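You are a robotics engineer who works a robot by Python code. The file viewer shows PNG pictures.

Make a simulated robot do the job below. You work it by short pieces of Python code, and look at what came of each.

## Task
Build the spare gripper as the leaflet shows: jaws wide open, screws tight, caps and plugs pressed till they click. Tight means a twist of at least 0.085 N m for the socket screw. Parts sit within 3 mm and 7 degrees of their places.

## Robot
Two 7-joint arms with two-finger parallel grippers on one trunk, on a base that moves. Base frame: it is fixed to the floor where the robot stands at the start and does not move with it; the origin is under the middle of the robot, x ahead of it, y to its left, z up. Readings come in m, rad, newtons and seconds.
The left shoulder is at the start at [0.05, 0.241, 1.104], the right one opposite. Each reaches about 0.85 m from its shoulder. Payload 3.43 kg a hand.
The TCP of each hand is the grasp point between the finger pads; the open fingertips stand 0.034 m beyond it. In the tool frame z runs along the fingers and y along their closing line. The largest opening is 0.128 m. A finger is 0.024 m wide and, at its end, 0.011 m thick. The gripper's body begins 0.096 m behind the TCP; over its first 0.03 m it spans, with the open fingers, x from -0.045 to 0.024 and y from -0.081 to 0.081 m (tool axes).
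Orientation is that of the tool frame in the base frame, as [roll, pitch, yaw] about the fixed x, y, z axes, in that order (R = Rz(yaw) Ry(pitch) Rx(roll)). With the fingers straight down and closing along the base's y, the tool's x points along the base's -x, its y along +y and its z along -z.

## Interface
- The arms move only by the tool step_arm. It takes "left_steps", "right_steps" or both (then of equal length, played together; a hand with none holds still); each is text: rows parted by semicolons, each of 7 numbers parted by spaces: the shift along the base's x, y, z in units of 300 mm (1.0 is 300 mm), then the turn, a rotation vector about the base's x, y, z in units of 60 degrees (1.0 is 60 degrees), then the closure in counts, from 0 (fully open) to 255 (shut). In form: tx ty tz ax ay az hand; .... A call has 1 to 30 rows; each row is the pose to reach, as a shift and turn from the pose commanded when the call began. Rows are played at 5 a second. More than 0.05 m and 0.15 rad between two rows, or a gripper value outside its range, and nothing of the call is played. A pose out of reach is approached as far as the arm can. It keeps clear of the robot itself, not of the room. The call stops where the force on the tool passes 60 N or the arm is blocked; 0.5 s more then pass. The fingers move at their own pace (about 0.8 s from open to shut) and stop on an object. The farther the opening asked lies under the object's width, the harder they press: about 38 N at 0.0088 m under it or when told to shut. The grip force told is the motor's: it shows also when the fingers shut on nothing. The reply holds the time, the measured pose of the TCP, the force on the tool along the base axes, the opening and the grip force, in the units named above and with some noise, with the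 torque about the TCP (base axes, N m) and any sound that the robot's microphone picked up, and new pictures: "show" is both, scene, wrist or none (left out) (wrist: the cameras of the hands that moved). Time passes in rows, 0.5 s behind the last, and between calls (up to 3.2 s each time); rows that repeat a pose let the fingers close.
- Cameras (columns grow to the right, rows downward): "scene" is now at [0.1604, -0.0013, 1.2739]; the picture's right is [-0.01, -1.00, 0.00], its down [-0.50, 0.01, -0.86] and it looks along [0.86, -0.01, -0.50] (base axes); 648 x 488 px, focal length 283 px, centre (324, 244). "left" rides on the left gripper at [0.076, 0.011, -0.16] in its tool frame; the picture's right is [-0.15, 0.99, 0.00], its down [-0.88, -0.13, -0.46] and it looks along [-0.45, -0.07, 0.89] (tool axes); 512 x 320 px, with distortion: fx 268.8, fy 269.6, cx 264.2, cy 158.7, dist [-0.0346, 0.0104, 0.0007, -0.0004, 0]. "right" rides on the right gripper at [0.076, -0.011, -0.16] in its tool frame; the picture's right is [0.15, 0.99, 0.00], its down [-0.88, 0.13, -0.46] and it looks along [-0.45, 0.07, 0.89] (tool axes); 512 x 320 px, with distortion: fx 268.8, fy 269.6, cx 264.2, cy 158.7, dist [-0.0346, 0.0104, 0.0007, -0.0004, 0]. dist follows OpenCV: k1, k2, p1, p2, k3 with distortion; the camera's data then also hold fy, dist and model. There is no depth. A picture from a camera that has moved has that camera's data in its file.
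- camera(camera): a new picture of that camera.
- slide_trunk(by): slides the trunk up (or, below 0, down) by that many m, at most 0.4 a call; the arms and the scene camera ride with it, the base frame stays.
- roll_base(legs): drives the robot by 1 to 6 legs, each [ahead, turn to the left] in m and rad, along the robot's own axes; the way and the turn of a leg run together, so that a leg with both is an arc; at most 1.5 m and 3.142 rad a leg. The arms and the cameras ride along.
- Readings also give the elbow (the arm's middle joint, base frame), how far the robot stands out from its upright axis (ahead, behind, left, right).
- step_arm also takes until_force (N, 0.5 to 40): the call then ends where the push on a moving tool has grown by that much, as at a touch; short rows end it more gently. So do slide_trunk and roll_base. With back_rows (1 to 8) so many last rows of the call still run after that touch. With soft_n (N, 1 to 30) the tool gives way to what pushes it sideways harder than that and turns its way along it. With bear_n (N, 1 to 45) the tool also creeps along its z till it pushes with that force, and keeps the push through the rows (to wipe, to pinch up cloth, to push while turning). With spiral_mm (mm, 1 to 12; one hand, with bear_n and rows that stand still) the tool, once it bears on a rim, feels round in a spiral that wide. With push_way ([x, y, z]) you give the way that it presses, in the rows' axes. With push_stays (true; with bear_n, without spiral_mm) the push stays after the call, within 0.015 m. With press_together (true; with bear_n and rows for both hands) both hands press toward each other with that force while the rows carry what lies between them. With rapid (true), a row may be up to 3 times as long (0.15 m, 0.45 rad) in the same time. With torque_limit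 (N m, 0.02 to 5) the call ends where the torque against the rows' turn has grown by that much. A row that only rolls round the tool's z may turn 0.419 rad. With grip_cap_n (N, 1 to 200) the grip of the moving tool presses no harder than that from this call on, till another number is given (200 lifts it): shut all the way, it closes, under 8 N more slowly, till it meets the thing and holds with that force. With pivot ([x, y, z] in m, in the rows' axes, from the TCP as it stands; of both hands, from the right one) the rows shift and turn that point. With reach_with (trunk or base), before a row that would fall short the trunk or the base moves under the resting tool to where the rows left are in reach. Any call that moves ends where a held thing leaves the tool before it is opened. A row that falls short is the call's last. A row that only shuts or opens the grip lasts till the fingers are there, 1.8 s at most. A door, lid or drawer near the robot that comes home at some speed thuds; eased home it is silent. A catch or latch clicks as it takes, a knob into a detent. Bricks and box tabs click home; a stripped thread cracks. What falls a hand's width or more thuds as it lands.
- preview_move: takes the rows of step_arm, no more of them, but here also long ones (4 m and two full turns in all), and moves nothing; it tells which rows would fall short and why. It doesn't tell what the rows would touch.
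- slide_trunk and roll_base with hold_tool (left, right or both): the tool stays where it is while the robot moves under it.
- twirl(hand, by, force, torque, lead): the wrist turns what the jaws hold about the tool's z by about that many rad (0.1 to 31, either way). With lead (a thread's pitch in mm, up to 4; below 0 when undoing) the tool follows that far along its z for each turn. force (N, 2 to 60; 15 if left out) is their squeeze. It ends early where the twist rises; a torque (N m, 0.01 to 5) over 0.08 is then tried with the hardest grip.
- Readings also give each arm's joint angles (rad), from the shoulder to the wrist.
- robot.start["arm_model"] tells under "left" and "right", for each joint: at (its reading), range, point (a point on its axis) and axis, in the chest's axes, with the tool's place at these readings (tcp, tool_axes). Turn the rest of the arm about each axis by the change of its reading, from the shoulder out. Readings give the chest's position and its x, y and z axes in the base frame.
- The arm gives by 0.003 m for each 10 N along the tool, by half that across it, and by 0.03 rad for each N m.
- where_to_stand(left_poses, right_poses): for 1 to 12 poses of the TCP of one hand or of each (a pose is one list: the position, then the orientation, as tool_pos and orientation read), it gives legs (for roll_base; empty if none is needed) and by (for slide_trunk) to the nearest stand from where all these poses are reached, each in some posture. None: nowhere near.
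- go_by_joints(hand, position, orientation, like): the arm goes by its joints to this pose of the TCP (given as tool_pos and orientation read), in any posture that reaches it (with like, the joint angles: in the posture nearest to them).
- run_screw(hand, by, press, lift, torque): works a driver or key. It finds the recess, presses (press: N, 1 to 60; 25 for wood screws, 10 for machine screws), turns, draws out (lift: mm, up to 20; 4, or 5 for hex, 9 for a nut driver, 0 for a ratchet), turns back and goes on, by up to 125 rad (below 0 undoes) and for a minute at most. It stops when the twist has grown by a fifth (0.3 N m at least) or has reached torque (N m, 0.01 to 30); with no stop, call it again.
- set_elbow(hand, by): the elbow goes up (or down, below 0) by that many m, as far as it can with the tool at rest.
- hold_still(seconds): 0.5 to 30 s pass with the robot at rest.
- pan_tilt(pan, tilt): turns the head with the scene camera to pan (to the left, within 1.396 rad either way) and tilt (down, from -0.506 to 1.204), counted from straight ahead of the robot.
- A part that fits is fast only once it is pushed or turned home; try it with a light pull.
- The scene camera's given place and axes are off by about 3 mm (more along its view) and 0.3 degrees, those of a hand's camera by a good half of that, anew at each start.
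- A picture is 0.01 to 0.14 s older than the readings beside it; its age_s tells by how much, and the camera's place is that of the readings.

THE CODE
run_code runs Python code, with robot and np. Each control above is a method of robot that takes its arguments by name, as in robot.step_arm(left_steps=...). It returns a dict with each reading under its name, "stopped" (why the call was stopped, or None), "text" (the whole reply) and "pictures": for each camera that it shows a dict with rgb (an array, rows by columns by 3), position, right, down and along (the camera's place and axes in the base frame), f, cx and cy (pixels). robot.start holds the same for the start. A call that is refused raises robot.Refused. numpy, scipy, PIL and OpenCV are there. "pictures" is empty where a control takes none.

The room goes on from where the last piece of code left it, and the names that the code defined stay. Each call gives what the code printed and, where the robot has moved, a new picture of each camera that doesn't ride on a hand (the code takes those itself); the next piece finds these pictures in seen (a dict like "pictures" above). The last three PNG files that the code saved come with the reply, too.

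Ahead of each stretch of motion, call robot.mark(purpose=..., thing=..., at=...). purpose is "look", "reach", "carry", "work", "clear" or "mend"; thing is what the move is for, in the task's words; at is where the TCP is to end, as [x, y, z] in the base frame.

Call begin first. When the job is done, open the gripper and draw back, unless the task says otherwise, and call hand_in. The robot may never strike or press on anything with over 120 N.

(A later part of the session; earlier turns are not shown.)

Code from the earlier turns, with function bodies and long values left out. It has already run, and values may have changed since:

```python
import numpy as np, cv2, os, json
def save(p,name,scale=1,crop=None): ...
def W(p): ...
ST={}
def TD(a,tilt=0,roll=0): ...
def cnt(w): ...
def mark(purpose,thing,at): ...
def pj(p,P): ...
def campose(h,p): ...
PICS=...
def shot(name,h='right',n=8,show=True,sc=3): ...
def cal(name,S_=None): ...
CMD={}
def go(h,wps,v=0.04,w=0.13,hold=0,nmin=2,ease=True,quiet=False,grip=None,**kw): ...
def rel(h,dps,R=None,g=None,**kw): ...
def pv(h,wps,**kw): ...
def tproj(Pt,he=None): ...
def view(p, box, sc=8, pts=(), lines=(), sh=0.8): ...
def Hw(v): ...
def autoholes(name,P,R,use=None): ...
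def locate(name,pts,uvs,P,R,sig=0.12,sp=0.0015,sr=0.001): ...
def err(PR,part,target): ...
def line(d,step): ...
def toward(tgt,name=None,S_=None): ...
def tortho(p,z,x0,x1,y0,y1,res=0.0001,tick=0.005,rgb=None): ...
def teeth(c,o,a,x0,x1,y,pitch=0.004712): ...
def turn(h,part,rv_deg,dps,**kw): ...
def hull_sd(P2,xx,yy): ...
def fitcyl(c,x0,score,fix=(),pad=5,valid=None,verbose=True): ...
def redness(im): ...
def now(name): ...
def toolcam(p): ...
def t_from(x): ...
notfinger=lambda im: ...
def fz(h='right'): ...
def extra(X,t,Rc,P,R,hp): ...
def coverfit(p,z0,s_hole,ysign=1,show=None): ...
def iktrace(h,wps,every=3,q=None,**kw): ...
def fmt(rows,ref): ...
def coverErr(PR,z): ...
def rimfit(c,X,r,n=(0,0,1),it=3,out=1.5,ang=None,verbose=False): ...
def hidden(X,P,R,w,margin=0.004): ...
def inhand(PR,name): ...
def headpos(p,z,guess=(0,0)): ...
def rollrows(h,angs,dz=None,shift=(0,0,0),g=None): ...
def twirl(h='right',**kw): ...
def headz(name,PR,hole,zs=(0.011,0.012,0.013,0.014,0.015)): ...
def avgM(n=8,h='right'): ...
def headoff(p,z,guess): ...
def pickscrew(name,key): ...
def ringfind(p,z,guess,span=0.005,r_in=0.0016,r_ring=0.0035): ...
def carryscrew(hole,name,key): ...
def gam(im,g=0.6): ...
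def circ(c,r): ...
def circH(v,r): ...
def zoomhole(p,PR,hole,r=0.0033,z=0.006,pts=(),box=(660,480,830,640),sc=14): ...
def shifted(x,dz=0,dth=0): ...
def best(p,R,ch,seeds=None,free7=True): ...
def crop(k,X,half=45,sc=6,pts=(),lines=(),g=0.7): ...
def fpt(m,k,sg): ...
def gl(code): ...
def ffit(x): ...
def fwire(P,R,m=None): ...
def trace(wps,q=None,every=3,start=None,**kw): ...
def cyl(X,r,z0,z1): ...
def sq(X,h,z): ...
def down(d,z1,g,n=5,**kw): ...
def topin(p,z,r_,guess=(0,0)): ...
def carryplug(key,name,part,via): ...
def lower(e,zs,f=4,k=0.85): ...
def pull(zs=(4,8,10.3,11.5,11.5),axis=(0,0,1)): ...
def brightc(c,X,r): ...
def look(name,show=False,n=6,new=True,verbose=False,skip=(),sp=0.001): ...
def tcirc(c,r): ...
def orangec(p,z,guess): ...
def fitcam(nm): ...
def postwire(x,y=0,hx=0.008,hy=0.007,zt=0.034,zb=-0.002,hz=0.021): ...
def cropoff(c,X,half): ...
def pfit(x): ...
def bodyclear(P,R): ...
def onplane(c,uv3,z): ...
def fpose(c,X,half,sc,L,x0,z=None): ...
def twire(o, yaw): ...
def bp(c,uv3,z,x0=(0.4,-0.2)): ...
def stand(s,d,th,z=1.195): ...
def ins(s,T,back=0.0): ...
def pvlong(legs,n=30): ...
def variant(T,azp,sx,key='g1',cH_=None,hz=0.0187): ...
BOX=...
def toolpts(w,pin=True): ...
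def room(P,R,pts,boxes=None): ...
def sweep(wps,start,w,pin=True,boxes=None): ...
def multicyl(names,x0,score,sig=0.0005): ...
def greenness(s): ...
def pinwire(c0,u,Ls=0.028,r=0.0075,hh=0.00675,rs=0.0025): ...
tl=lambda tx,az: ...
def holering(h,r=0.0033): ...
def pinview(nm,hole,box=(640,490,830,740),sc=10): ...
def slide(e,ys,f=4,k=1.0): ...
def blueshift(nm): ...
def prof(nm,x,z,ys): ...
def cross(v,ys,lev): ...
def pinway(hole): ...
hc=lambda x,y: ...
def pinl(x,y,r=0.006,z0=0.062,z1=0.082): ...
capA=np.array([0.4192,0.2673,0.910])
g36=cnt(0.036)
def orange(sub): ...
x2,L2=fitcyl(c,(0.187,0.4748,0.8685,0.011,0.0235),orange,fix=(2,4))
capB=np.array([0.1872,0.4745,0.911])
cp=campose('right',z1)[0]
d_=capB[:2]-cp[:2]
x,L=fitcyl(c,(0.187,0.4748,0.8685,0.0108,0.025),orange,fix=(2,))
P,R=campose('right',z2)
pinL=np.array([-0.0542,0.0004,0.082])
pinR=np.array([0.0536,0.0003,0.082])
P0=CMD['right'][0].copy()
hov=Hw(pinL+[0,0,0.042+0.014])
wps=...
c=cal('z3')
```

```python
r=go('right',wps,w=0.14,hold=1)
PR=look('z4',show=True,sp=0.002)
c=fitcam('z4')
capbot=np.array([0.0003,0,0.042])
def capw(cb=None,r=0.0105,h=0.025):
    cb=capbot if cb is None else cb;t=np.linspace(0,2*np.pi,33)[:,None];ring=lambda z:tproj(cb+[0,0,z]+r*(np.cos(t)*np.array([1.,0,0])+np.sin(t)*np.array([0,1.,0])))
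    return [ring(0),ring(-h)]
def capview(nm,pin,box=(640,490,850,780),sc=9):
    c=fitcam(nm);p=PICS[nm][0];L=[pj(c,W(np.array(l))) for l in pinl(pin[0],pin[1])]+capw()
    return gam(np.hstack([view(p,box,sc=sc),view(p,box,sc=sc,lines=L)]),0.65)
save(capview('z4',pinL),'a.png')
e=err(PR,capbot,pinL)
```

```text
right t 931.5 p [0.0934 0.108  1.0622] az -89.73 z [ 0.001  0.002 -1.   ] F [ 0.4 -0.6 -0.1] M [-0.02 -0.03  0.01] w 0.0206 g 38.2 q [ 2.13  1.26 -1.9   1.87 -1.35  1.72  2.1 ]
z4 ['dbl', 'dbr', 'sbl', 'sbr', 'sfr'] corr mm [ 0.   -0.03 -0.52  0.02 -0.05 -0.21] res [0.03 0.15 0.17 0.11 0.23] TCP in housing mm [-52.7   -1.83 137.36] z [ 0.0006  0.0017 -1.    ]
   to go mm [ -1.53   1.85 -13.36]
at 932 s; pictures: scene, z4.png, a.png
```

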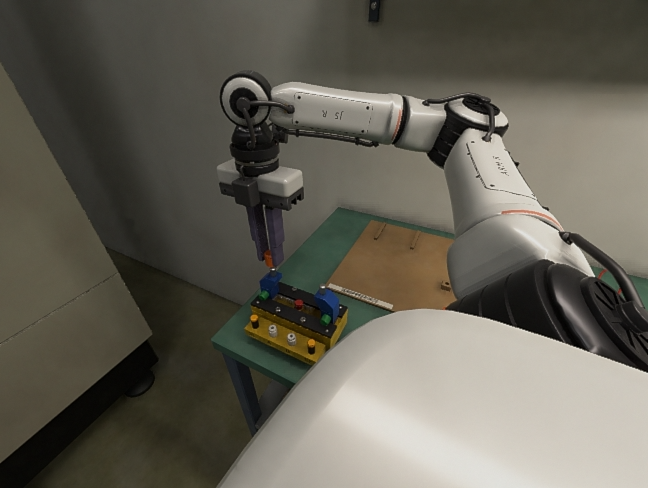

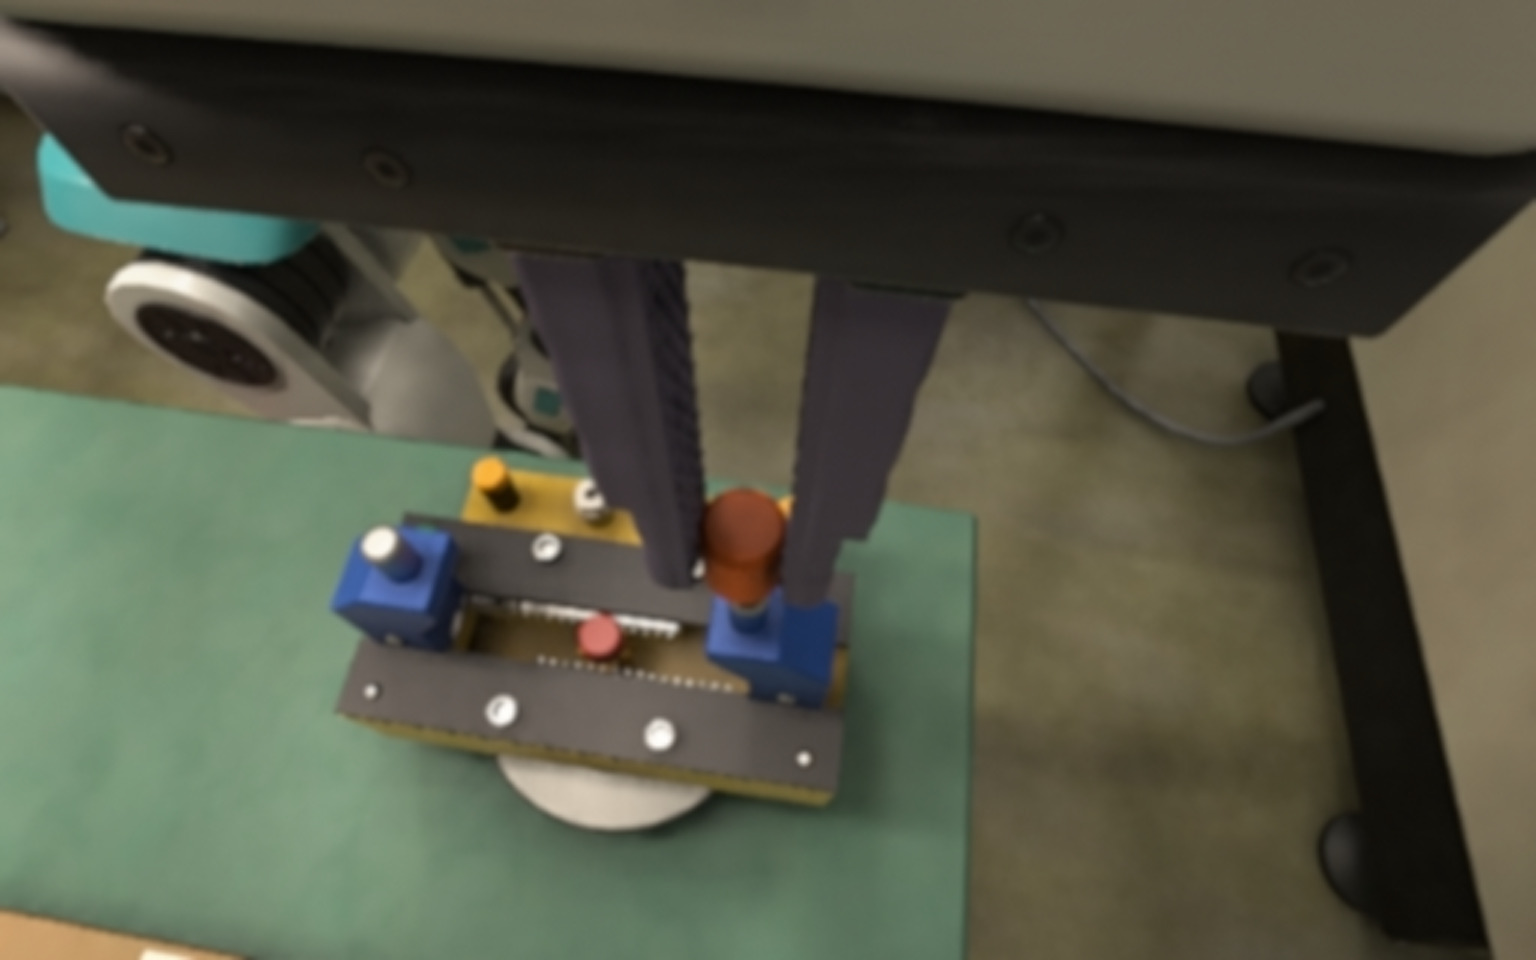

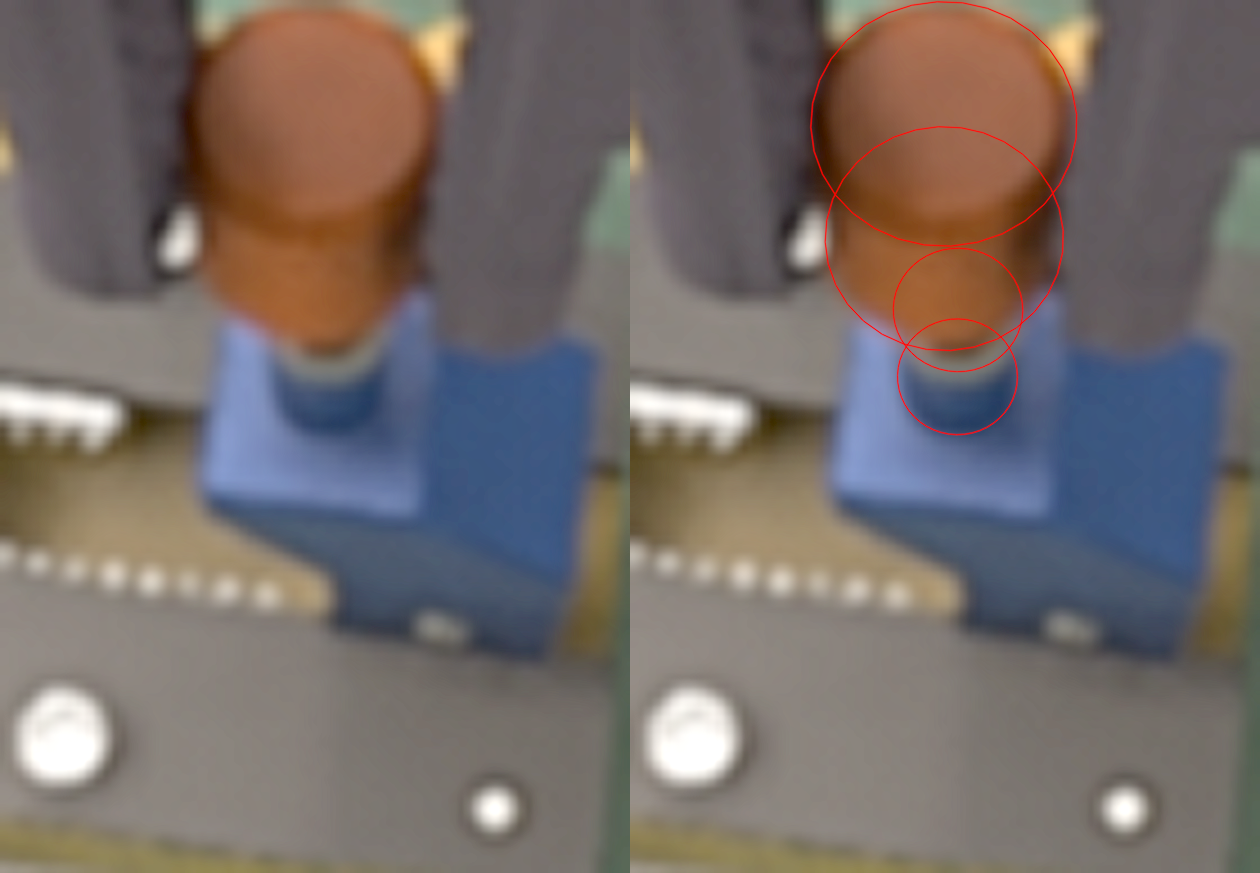

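```python
mark('carry','first orange cap',Hw(pinL+[0,0,0.022]))
r=lower(e,[3,6.5,9.5,12,14,16,18,20.5,23,25.5,28,30,32,34],f=4,k=0.85)
PR=look('z5',sp=0.002)
save(capview('z5',pinL),'a.png')
e=err(PR,capbot,pinL)
```

```text
right t 933.5 p [0.0912 0.1118 1.047 ] az -89.75 z [-0.     0.002 -1.   ] F [ 1.5 -0.6 -0.7] M [-0.01 -0.01  0.04] w 0.0206 g 37.8 q [ 2.1   1.27 -1.91  1.87 -1.38  1.69  2.09]
   >> stopped in row 8 (right hand): the force on the tool changed by as much as was asked; the commanded pose now lies on the row's line, as far along as the tool got
z5 ['dbl', 'dbr', 'sbl', 'sbr', 'sfr'] corr mm [-0.07 -0.78 -0.09 -0.02  0.02  0.22] res [0.13 0.04 0.15 0.14 0.16] TCP in housing mm [-55.04   1.31 122.58] z [-0.0003  0.0018 -1.    ]
   to go mm [ 0.86 -1.28  1.42]
at 934 s; pictures: scene, a.png
```

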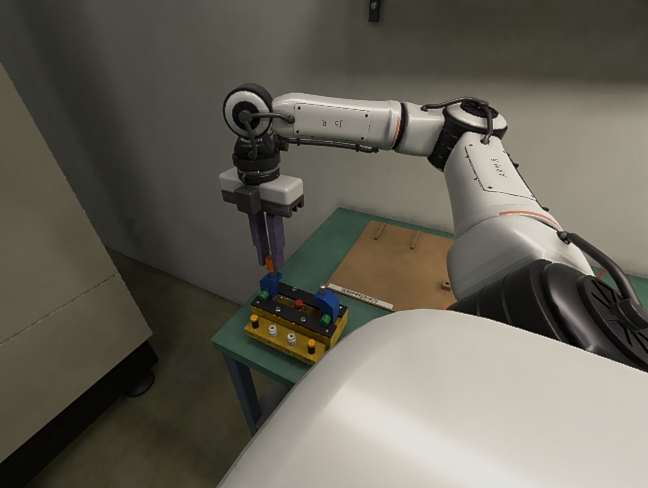

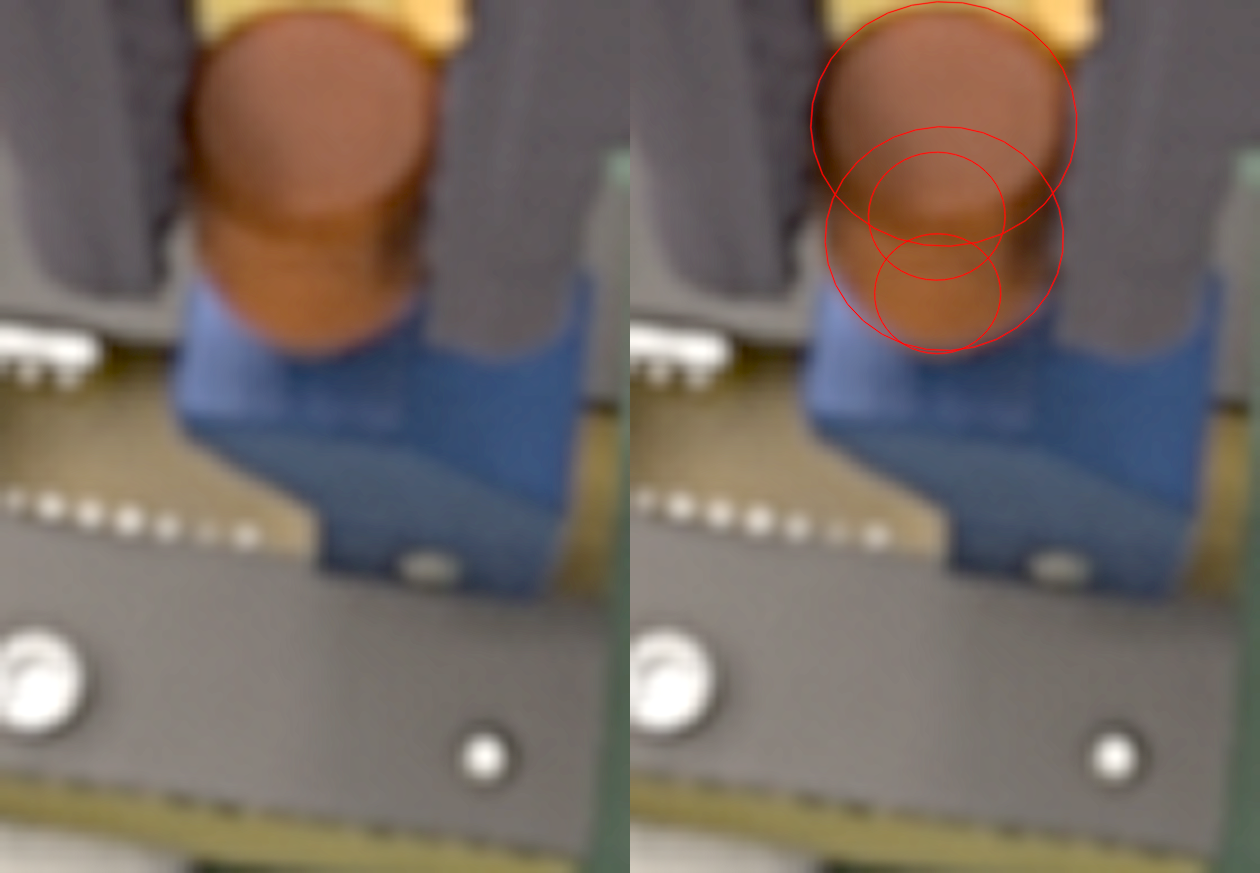

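```python
r=lower(e,[0,0.5,2,4,6.5,9,11.5,14,16,18,20,22],f=5,k=0.7)
PR=look('z6',sp=0.002)
save(capview('z6',pinL),'a.png')
e=err(PR,capbot,pinL)
```

```text
right t 935.0 p [0.0931 0.1109 1.0461] az -89.75 z [-0.     0.001 -1.   ] F [ 0.3 -0.4  0.1] M [ 0.01  0.01 -0.01] w 0.0206 g 38.2 q [ 2.09  1.27 -1.91  1.87 -1.38  1.69  2.09]
   >> stopped in row 5 (right hand): the force on the tool changed by as much as was asked; the commanded pose now lies on the row's line, as far along as the tool got
z6 ['dbl', 'dbr', 'sbl', 'sbr'] corr mm [-1.24 -0.38  0.08 -0.01  0.03  0.12] res [0.06 0.04 0.12 0.06] TCP in housing mm [-54.28   0.73 121.82] z [-0.0005  0.0014 -1.    ]
   to go mm [ 0.1  -0.69  2.18]
at 935 s; pictures: scene, a.png
```

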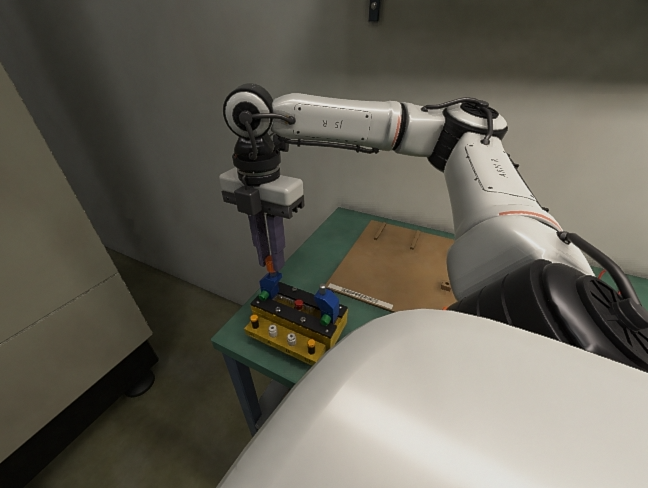

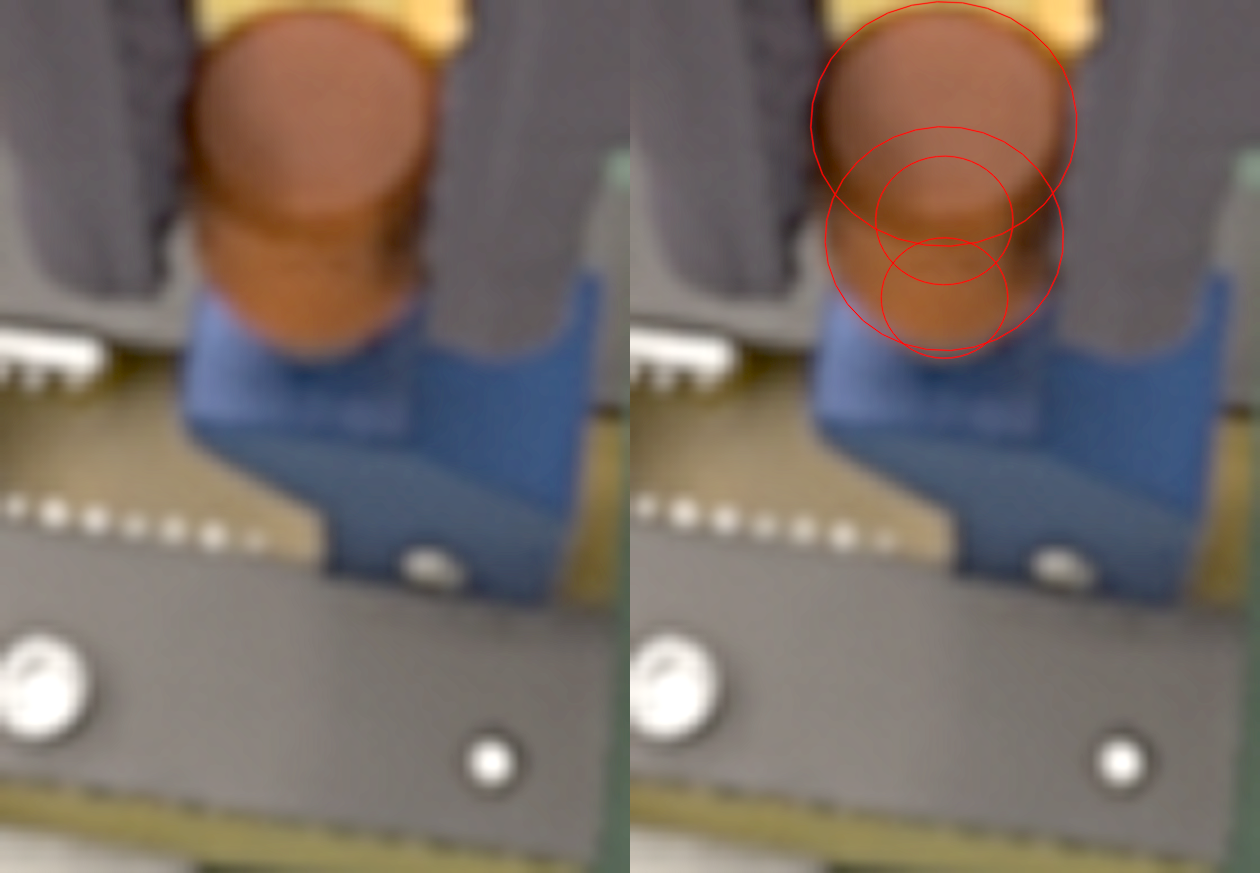

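```python
r=lower(np.array([-0.0001,-0.0011,0]),[0,0.5,2,4,6.5,9,11.5,14,16,18,20,22],f=8,k=0.9)
PR=look('z7',sp=0.002)
save(capview('z7',pinL),'a.png')
e=err(PR,capbot,pinL)
```

```text
right t 938.2 p [0.0928 0.1098 1.0289] az -89.72 z [-0.001  0.002 -1.   ] F [-0.1  0.7  1. ] M [0.01 0.06 0.  ] w 0.0206 g 38.1 q [ 2.06  1.28 -1.92  1.89 -1.41  1.65  2.1 ]
   >> heard: snap
   >> stopped in row 12 (right hand): the force on the tool changed by as much as was asked; the commanded pose now lies on the row's line, as far along as the tool got
z7 ['dbl', 'dbr', 'sbl', 'sbr', 'sfr'] corr mm [-1.16  0.35 -0.32  0.03 -0.01 -0.06] res [0.03 0.11 0.07 0.05 0.27] TCP in housing mm [-54.5    0.36 104.25] z [-0.0008  0.0017 -1.    ]
   to go mm [ 0.33 -0.33 19.75]
at 938 s; pictures: scene, a.png
```

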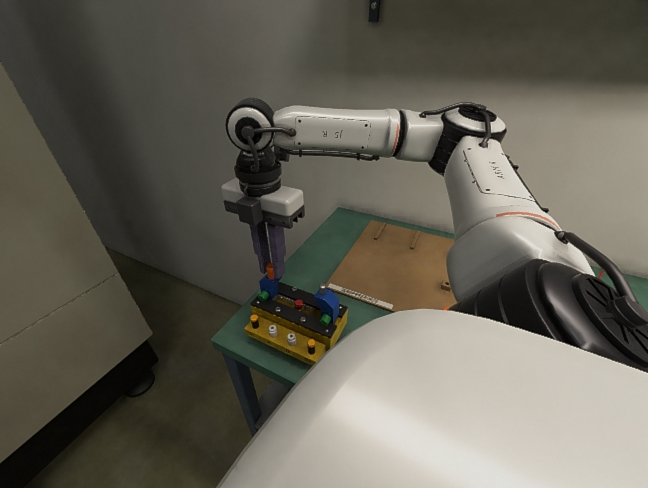

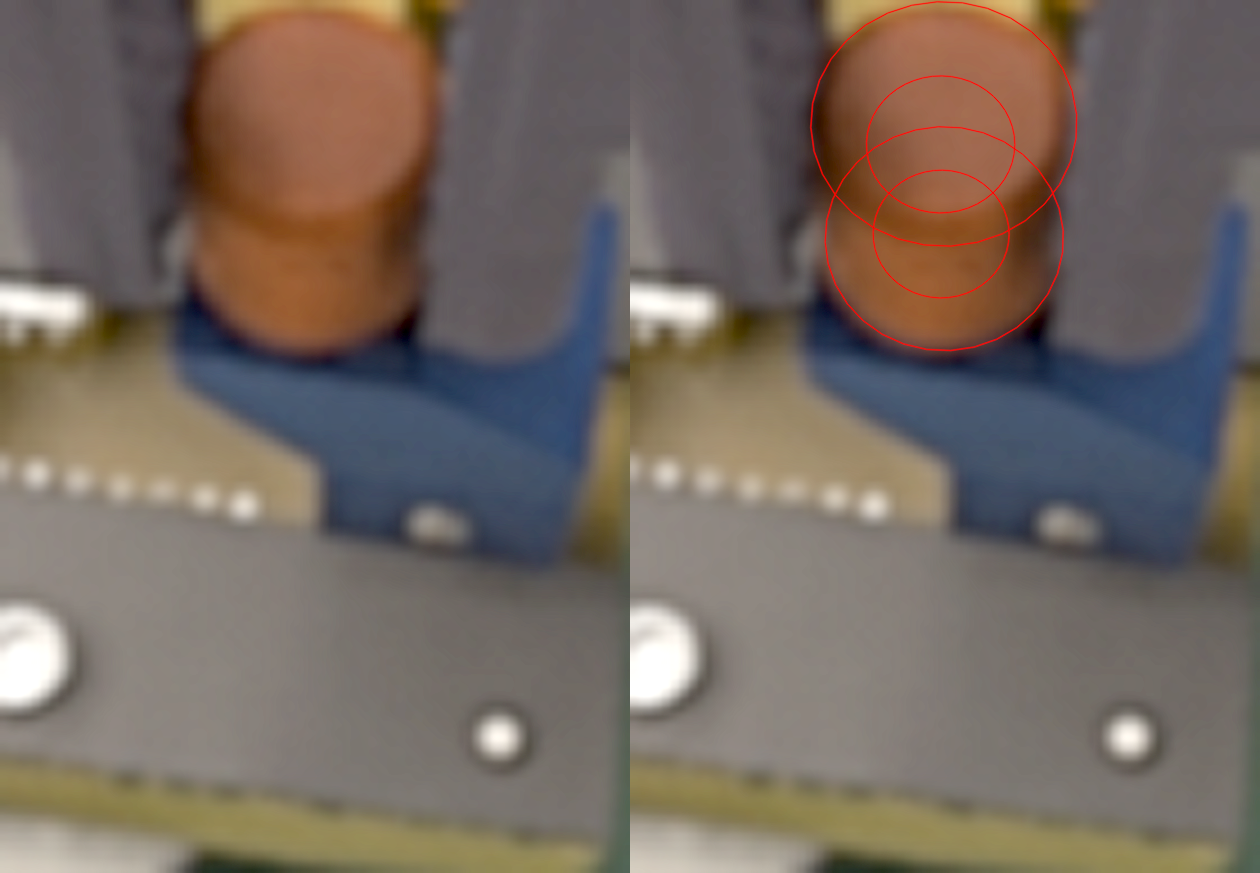

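```python
mark('work','first orange cap',PR[0]+[0,0,0.003])
r=pull((1.5,3,3.8,3.8,3.8))
PR=look('z8',sp=0.002)
save(capview('z8',pinL),'a.png')
```

```text
right t 939.2 p [0.092  0.1093 1.0317] az -89.72 z [ 0.002  0.002 -1.   ] F [ 1.3  0.8 -2.5] M [ 0.02 -0.08  0.01] w 0.0206 g 38.1 q [ 2.06  1.28 -1.91  1.88 -1.4   1.65  2.1 ]
   >> left_mean force: [-0.48, -0.09, -0.22]
   >> right_mean force: [0.79, -0.13, -2.29]
   rose mm 2.83
z8 ['dbl', 'dbr', 'sbl', 'sbr', 'sfr'] corr mm [-0.66 -0.19 -1.36  0.03  0.02  0.11] res [0.08 0.12 0.13 0.12 0.63] TCP in housing mm [-54.81  -0.61 106.04] z [ 0.0021  0.0022 -1.    ]
at 939 s; pictures: scene, a.png
```

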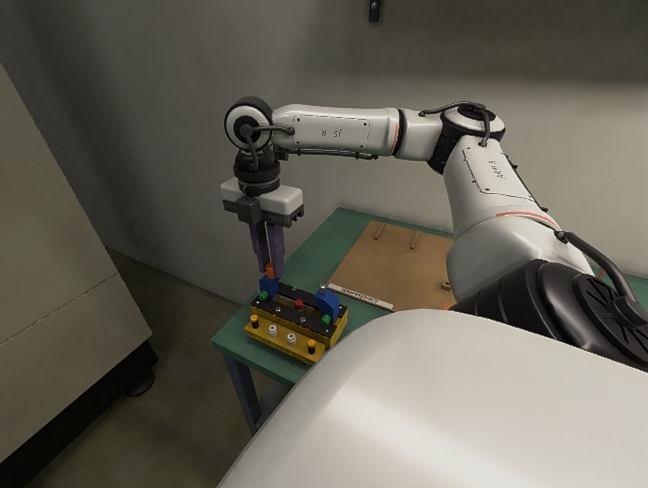

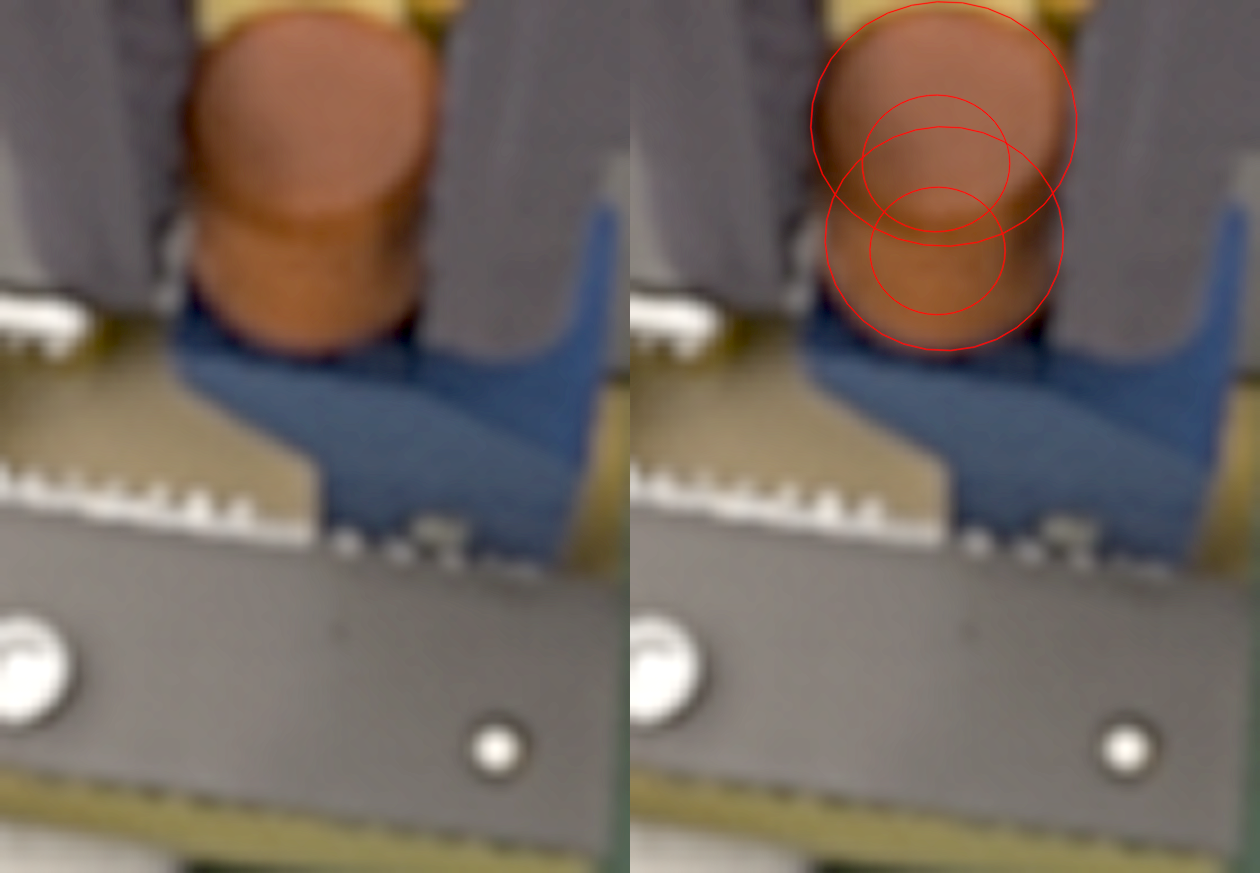

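```python
mark('work','first orange cap',Hw(pinL+[0,0,0.022]))
r=lower(np.array([0.0003,0.0007,0]),[1,2,3.5,5,6.5,8,9.5],f=12,k=0.8)
PR=look('z9',sp=0.002)
save(capview('z9',pinL),'a.png')
P0=CMD['right'][0].copy()
hovA=capA+[0,0,0.05]
wps=[(P0+[0,0,0.032],TD(-90),cnt(0.034)),(P0+[0.07,0.05,0.045],TD(-87),g36),(np.array([0.33,0.235,1.02]),TD(-80),g36),(hovA,TD(-75),g36)]
print(sweep(wps,CMD['right'],0.034,pin=False,boxes=BOX[:3]+[([0.042,-0.013,0.006],[0.082,0.013,0.083])]))
qq=trace(wps,w=0.14,every=2)
pv('right',wps,w=0.14)
```

```text
right t 941.4 p [0.0912 0.1104 1.029 ] az -89.72 z [-0.001  0.002 -1.   ] F [ 1.1 -0.5  2.6] M [ 0.04  0.03 -0.01] w 0.0206 g 38.1 q [ 2.05  1.28 -1.91  1.89 -1.41  1.65  2.1 ]
   >> stopped in row 7 (right hand): the force on the tool changed by as much as was asked; the commanded pose now lies on the row's line, as far along as the tool got
z9 ['dbl', 'dbr', 'sbl', 'sbr', 'sfr'] corr mm [ 0.04 -0.32 -0.07  0.03  0.01  0.22] res [0.13 0.08 0.07 0.19 0.45] TCP in housing mm [-54.88   0.33 104.59] z [-0.0014  0.0019 -1.    ]
[65, 71, 53, 39, 49, 55, 64, 77, 94, 113, 124, 133, 144, 151]
0 [0.0912 0.1104 1.0441] [ 2.08  1.27 -1.89  1.87 -1.38  1.68  2.1 ] 0.0 elbow [0.358 0.244 1.242] [0.39  0.395]
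2 [0.1152 0.1288 1.0704] [ 2.14  1.35 -1.86  1.9  -1.37  1.79  2.04] 0.0 elbow [0.382 0.25  1.237] [0.369 0.37 ]
4 [0.1813 0.1713 1.0727] [ 2.2   1.6  -1.8   2.01 -1.41  1.94  1.89] 0.0 elbow [0.447 0.259 1.197] [0.296 0.296]
6 [0.2427 0.2    1.0572] [ 2.08  1.83 -1.63  2.11 -1.45  2.01  1.71] 0.0 elbow [0.51  0.249 1.164] [0.23 0.23]
8 [0.3041 0.2249 1.0318] [ 2.    2.07 -1.56  2.18 -1.51  2.01  1.48] 0.0 elbow [0.576 0.222 1.14 ] [0.17 0.17]
10 [0.3616 0.2471 1.0027] [ 1.98  2.3  -1.56  2.2  -1.61  1.99  1.2 ] 0.0 elbow [0.629 0.182 1.118] [0.139 0.139]
12 [0.41   0.2642 0.9675] [ 1.96  2.48 -1.61  2.18 -1.71  1.91  0.94] 0.0 elbow [0.666 0.141 1.106] [0.143 0.143]
13 [0.4192 0.2673 0.96  ] [ 1.96  2.51 -1.62  2.17 -1.73  1.89  0.89] 0.0 elbow [0.672 0.133 1.104] [0.146 0.146]
least clearance 0.138
14 rows: every row is in reach
at 941 s; pictures: scene, a.png
```

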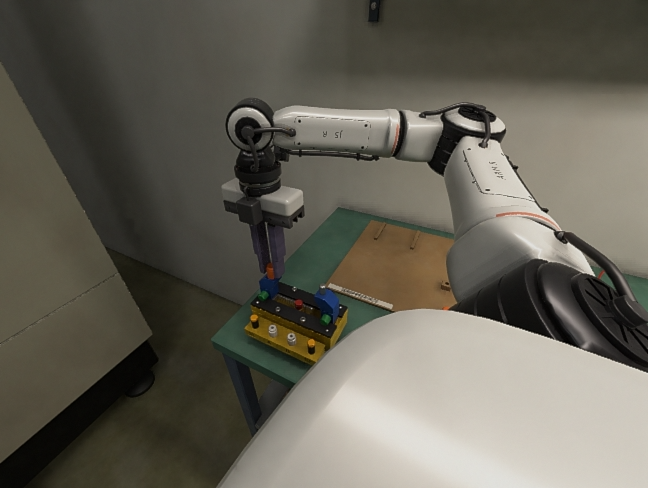

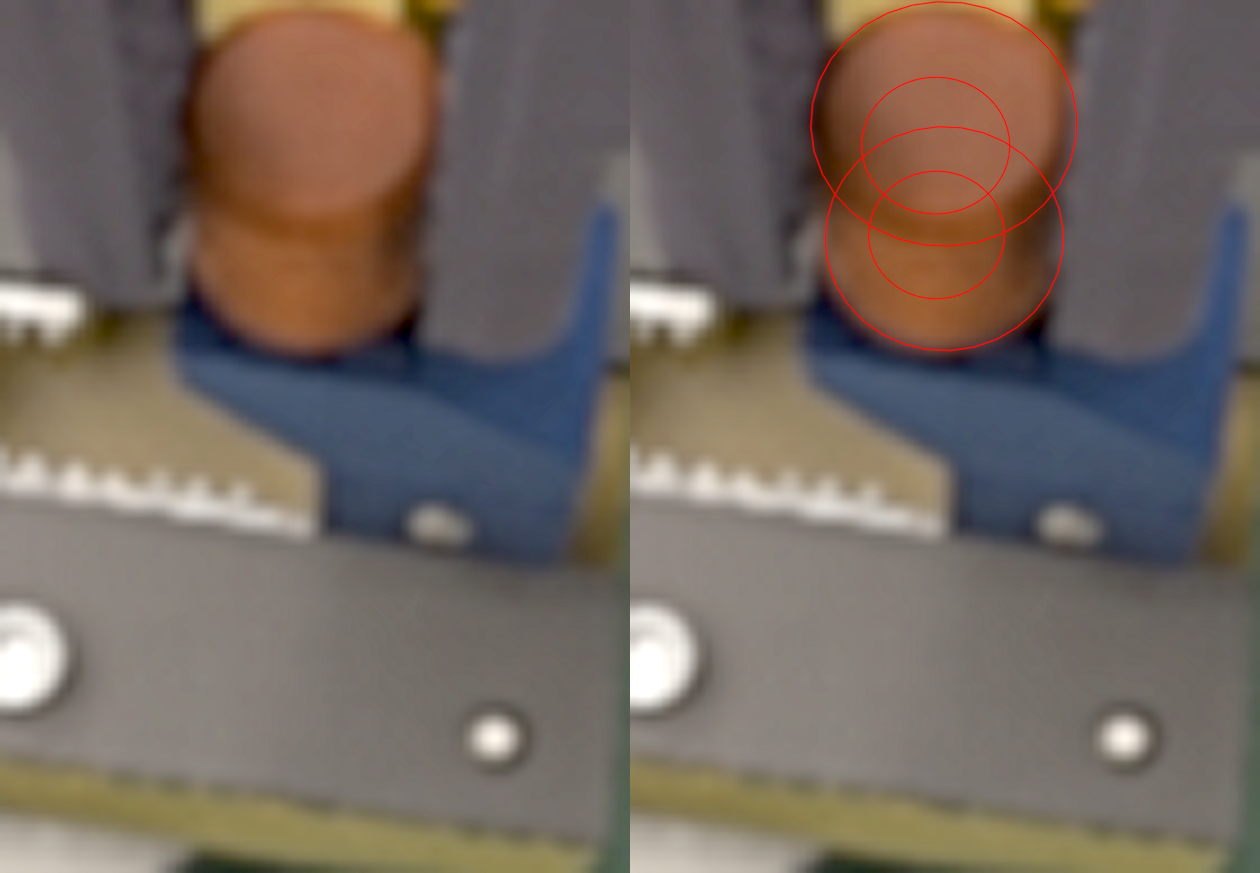

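```python
mark('clear','first orange cap',P0+[0,0,0.032])
r=rel('right',[[0,0,0]],g=cnt(0.034))
mark('reach','second orange cap',hovA)
r=go('right',wps,w=0.14,hold=1)
shot('z10')
c=cal('z10')
x,L=fitcyl(c,(0.4192,0.2673,0.8685,0.0108,0.025),orange,fix=(2,))
x2,L2=fitcyl(c,(0.4192,0.2673,0.8685,0.0108,0.025),orange,fix=(2,4))
save(np.hstack([crop(c,x[:3]+[0,0,0.01],half=30,sc=10),crop(c,x[:3]+[0,0,0.01],half=30,sc=10,lines=cyl(x2,x2[3],x2[2],x2[2]+x2[4]))]),'a.png')
```

```text
right t 942.4 p [0.093  0.1112 1.0282] az -89.77 z [-0.001  0.002 -1.   ] F [-0.6  0.  -0.8] M [-0.02  0.01 -0.01] w 0.0347 g 0.1 q [ 2.05  1.29 -1.91  1.89 -1.41  1.65  2.1 ]
   >> left_mean force: [-0.1, -0.15, -0.15]
   >> right_mean force: [0.06, 0.07, 0.77]
right t 946.1 p [0.4191 0.2683 0.9577] az -75.49 z [ 0.005 -0.003 -1.   ] F [-0.1 -0.1 -0.9] M [-0.03  0.01 -0.01] w 0.0357 g 0.0 q [ 1.61  2.5  -1.58  2.16 -1.59  1.61  0.92]
z10 cam-derived [0.4191 0.2686 0.9577] az -75.53 [ 0.0043 -0.0031 -1.    ]
cyl [0.4191 0.2672 0.8685 0.0111 0.0217] rms 0.06
cyl [0.4188 0.2679 0.8685 0.0107 0.025 ] rms 0.067
at 946 s; pictures: scene, z10.png, a.png
```

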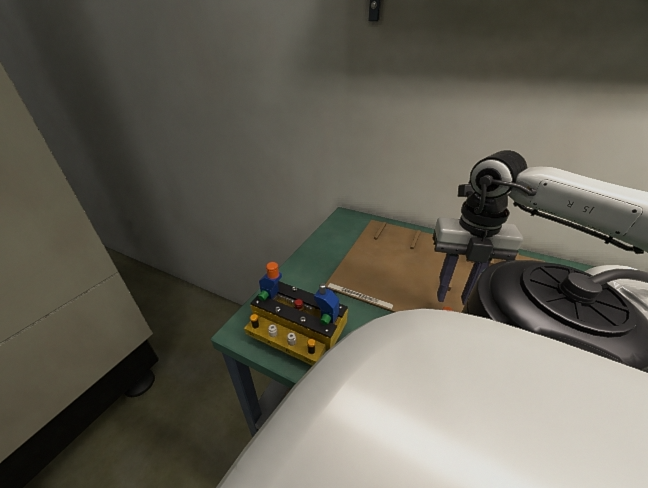

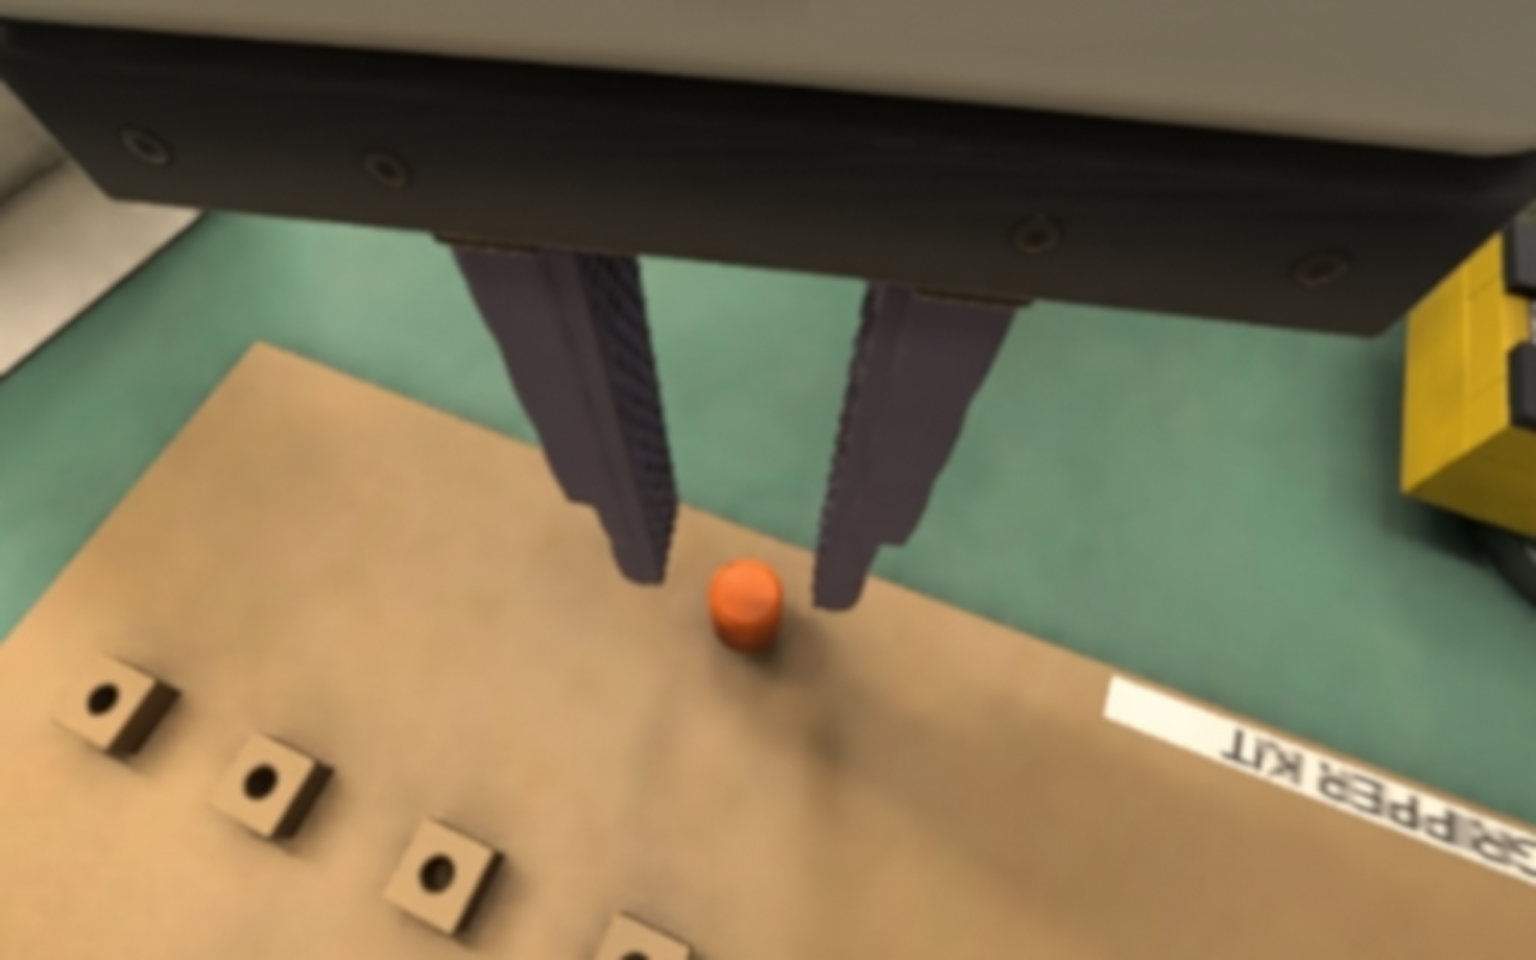

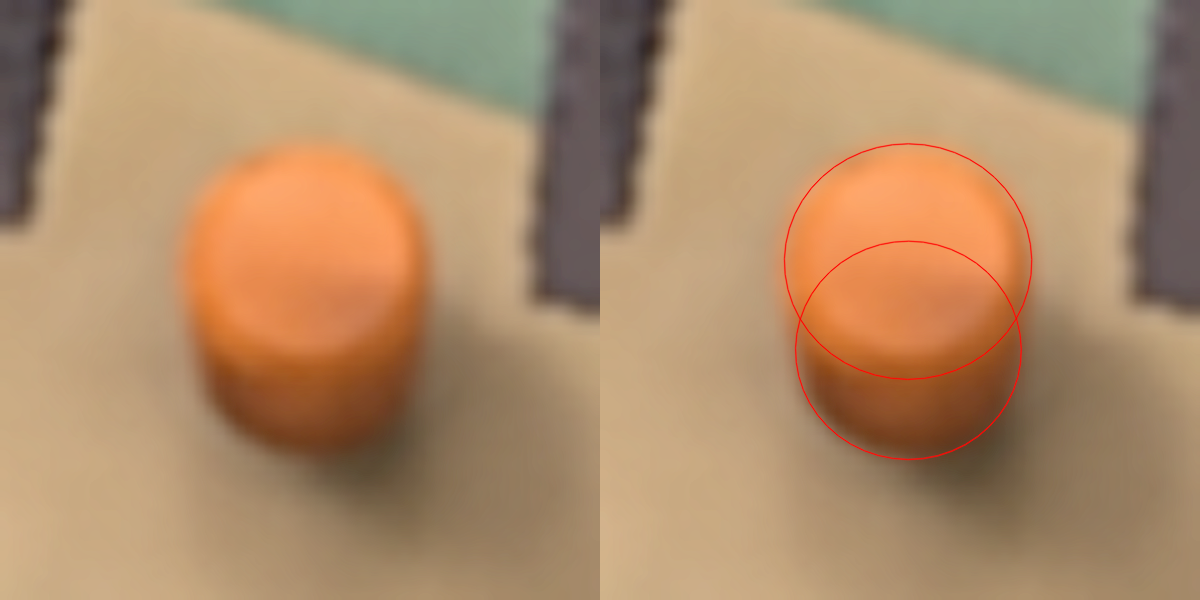

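```python
capA=np.array([0.4190,0.2677,0.911])
mark('reach','second orange cap',capA)
cp=campose('right',z10)[0];d_=capA[:2]-cp[:2];print(d_)
r=down(d_*0.8,0.911-(cp[2]-CMD['right'][0][2])+0.0003,cnt(0.031))
shot('z11',show=False)
c=cal('z11');x,L=fitcyl(c,(0.419,0.2677,0.8685,0.0107,0.025),orange,fix=(2,4))
P,R=campose('right',z11);ct=R.T@(x[:3]-P);print('cap in tool',ct)
if abs(ct[0])<0.0035 and abs(ct[1])<0.0025:
    r=rel('right',[[0,0,0]],g=255)
    shot('z12',show=False)
    a_=gam(np.hstack([view(z3,(640,470,850,640),sc=9,lines=capw()),view(z12,(640,470,850,640),sc=9,lines=capw())]),0.65);save(a_,'a.png')
```

```text
[-0.0001 -0.0009]
right t 947.5 p [0.4192 0.2665 0.9131] az -75.47 z [-0.001 -0.001 -1.   ] F [-0.4  0.9  0. ] M [-0.03 -0.03  0.01] w 0.0307 g 0.0 q [ 1.64  2.5  -1.74  2.16 -1.69  1.49  0.92]
z11 cam-derived [0.4189 0.2667 0.9131] az -75.54 [-0.0024  0.0001 -1.    ]
cyl [0.4187 0.2684 0.8685 0.0109 0.025 ] rms 0.062
cap in tool [0.0016 0.0004 0.0446]
right t 948.2 p [0.4192 0.2664 0.913 ] az -75.46 z [-0.001 -0.001 -1.   ] F [-0.7  0.2 -0.9] M [-0.01  0.    0.01] w 0.0209 g 37.9 q [ 1.64  2.5  -1.74  2.16 -1.69  1.49  0.92]
   >> left_mean force: [0.22, 0.12, 0.18]
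   >> right_mean force: [0.05, 0.19, -0.01]
z12 cam-derived [0.4189 0.2667 0.913 ] az -75.54 [-0.0024  0.     -1.    ]
at 948 s; pictures: scene, a.png
```

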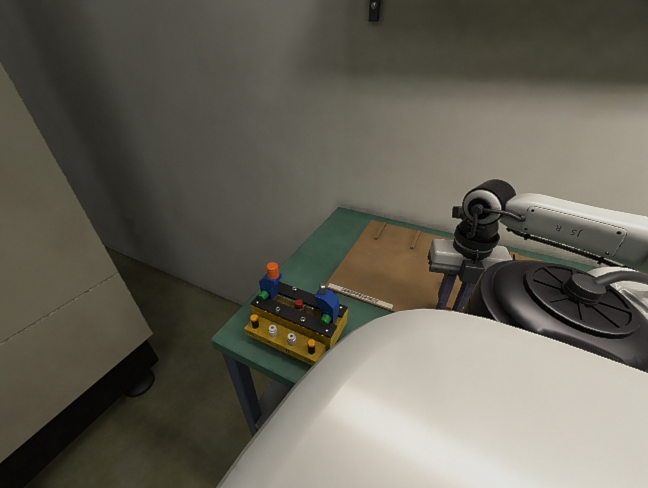

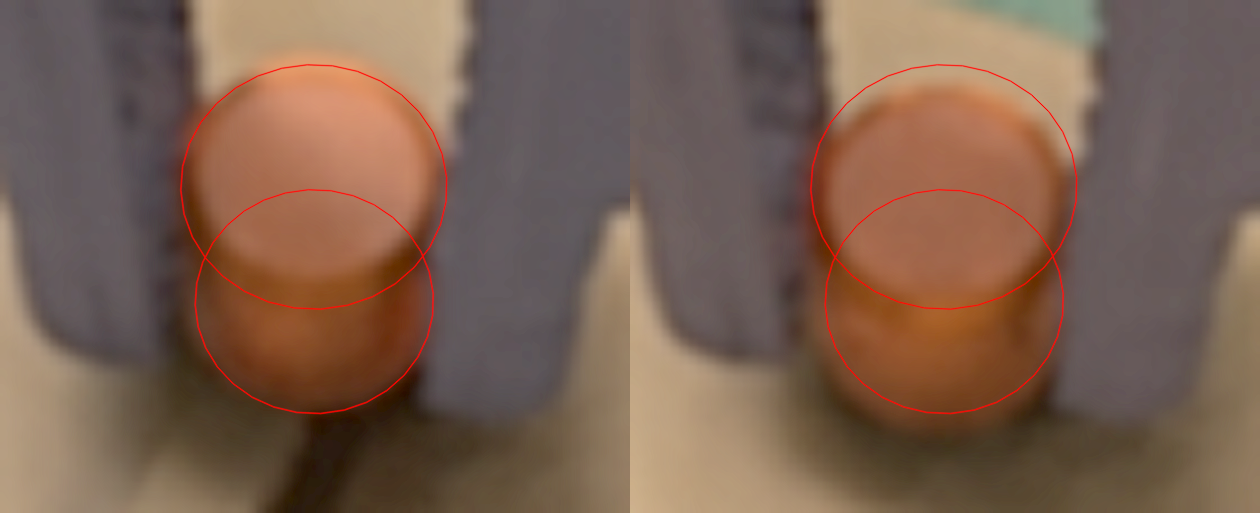

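```python
capbot1=capbot.copy();capbot=np.array([0.0015,0,0.045])
P0=CMD['right'][0].copy()
hov=Hw(pinR+[0,-0.0015,0.045+0.013])
wps=[(P0+[-0.003,-0.002,0.035],TD(-75.5),255),(np.array([0.34,0.215,1.025]),TD(-81),255),(hov+[0.05,0.035,0.008],TD(-88),255),(hov,TD(-90),255)]
qq=trace(wps,w=0.14,every=3)
mark('carry','second orange cap',hov)
r=go('right',wps,w=0.14,hold=1)
PR=look('z13',show=True,sp=0.002)
save(np.hstack([capview('z13',pinR),gam(view(z4,(640,490,850,780),sc=9),0.65)]),'a.png')
e=err(PR,capbot,pinR)
```

```text
0 [0.4186 0.2665 0.9266] [ 1.63  2.5  -1.69  2.17 -1.66  1.52  0.92] 0.0 elbow [0.688 0.134 1.179] [0.179 0.175]
3 [0.3703 0.2355 1.0039] [ 1.58  2.36 -1.4   2.25 -1.47  1.71  1.22] 0.0 elbow [0.66  0.167 1.195] [0.169 0.169]
6 [0.29   0.1756 1.0599] [ 1.55  2.01 -1.16  2.28 -1.3   1.86  1.74] 0.0 elbow [0.572 0.229 1.205] [0.193 0.193]
9 [0.2104 0.1162 1.0676] [ 1.52  1.62 -1.1   2.23 -1.31  1.89  2.15] 0.0 elbow [0.456 0.258 1.204] [0.289 0.289]
10 [0.1997 0.1089 1.0643] [ 1.51  1.58 -1.11  2.22 -1.32  1.89  2.19] 0.0 elbow [0.442 0.258 1.202] [0.302 0.302]
least clearance 0.167
right t 950.8 p [0.2015 0.1075 1.0638] az -90.05 z [-0.001  0.001 -1.   ] F [ 0.5 -0.2  1. ] M [ 0.01 -0.01  0.03] w 0.0209 g 38.0 q [ 1.28  1.59 -0.89  2.23 -1.32  1.87  2.19]
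z13 ['dbl', 'dbr', 'sbl', 'sbr', 'sfl'] corr mm [-0.9  -0.29  1.14  0.05  0.08 -0.  ] res [0.11 0.04 0.12 0.25 0.48] TCP in housing mm [ 54.47  -2.91 140.6 ] z [-0.0015  0.0006 -1.    ]
   to go mm [ -0.81   1.68 -13.6 ]
at 951 s; pictures: scene, z13.png, a.png
```

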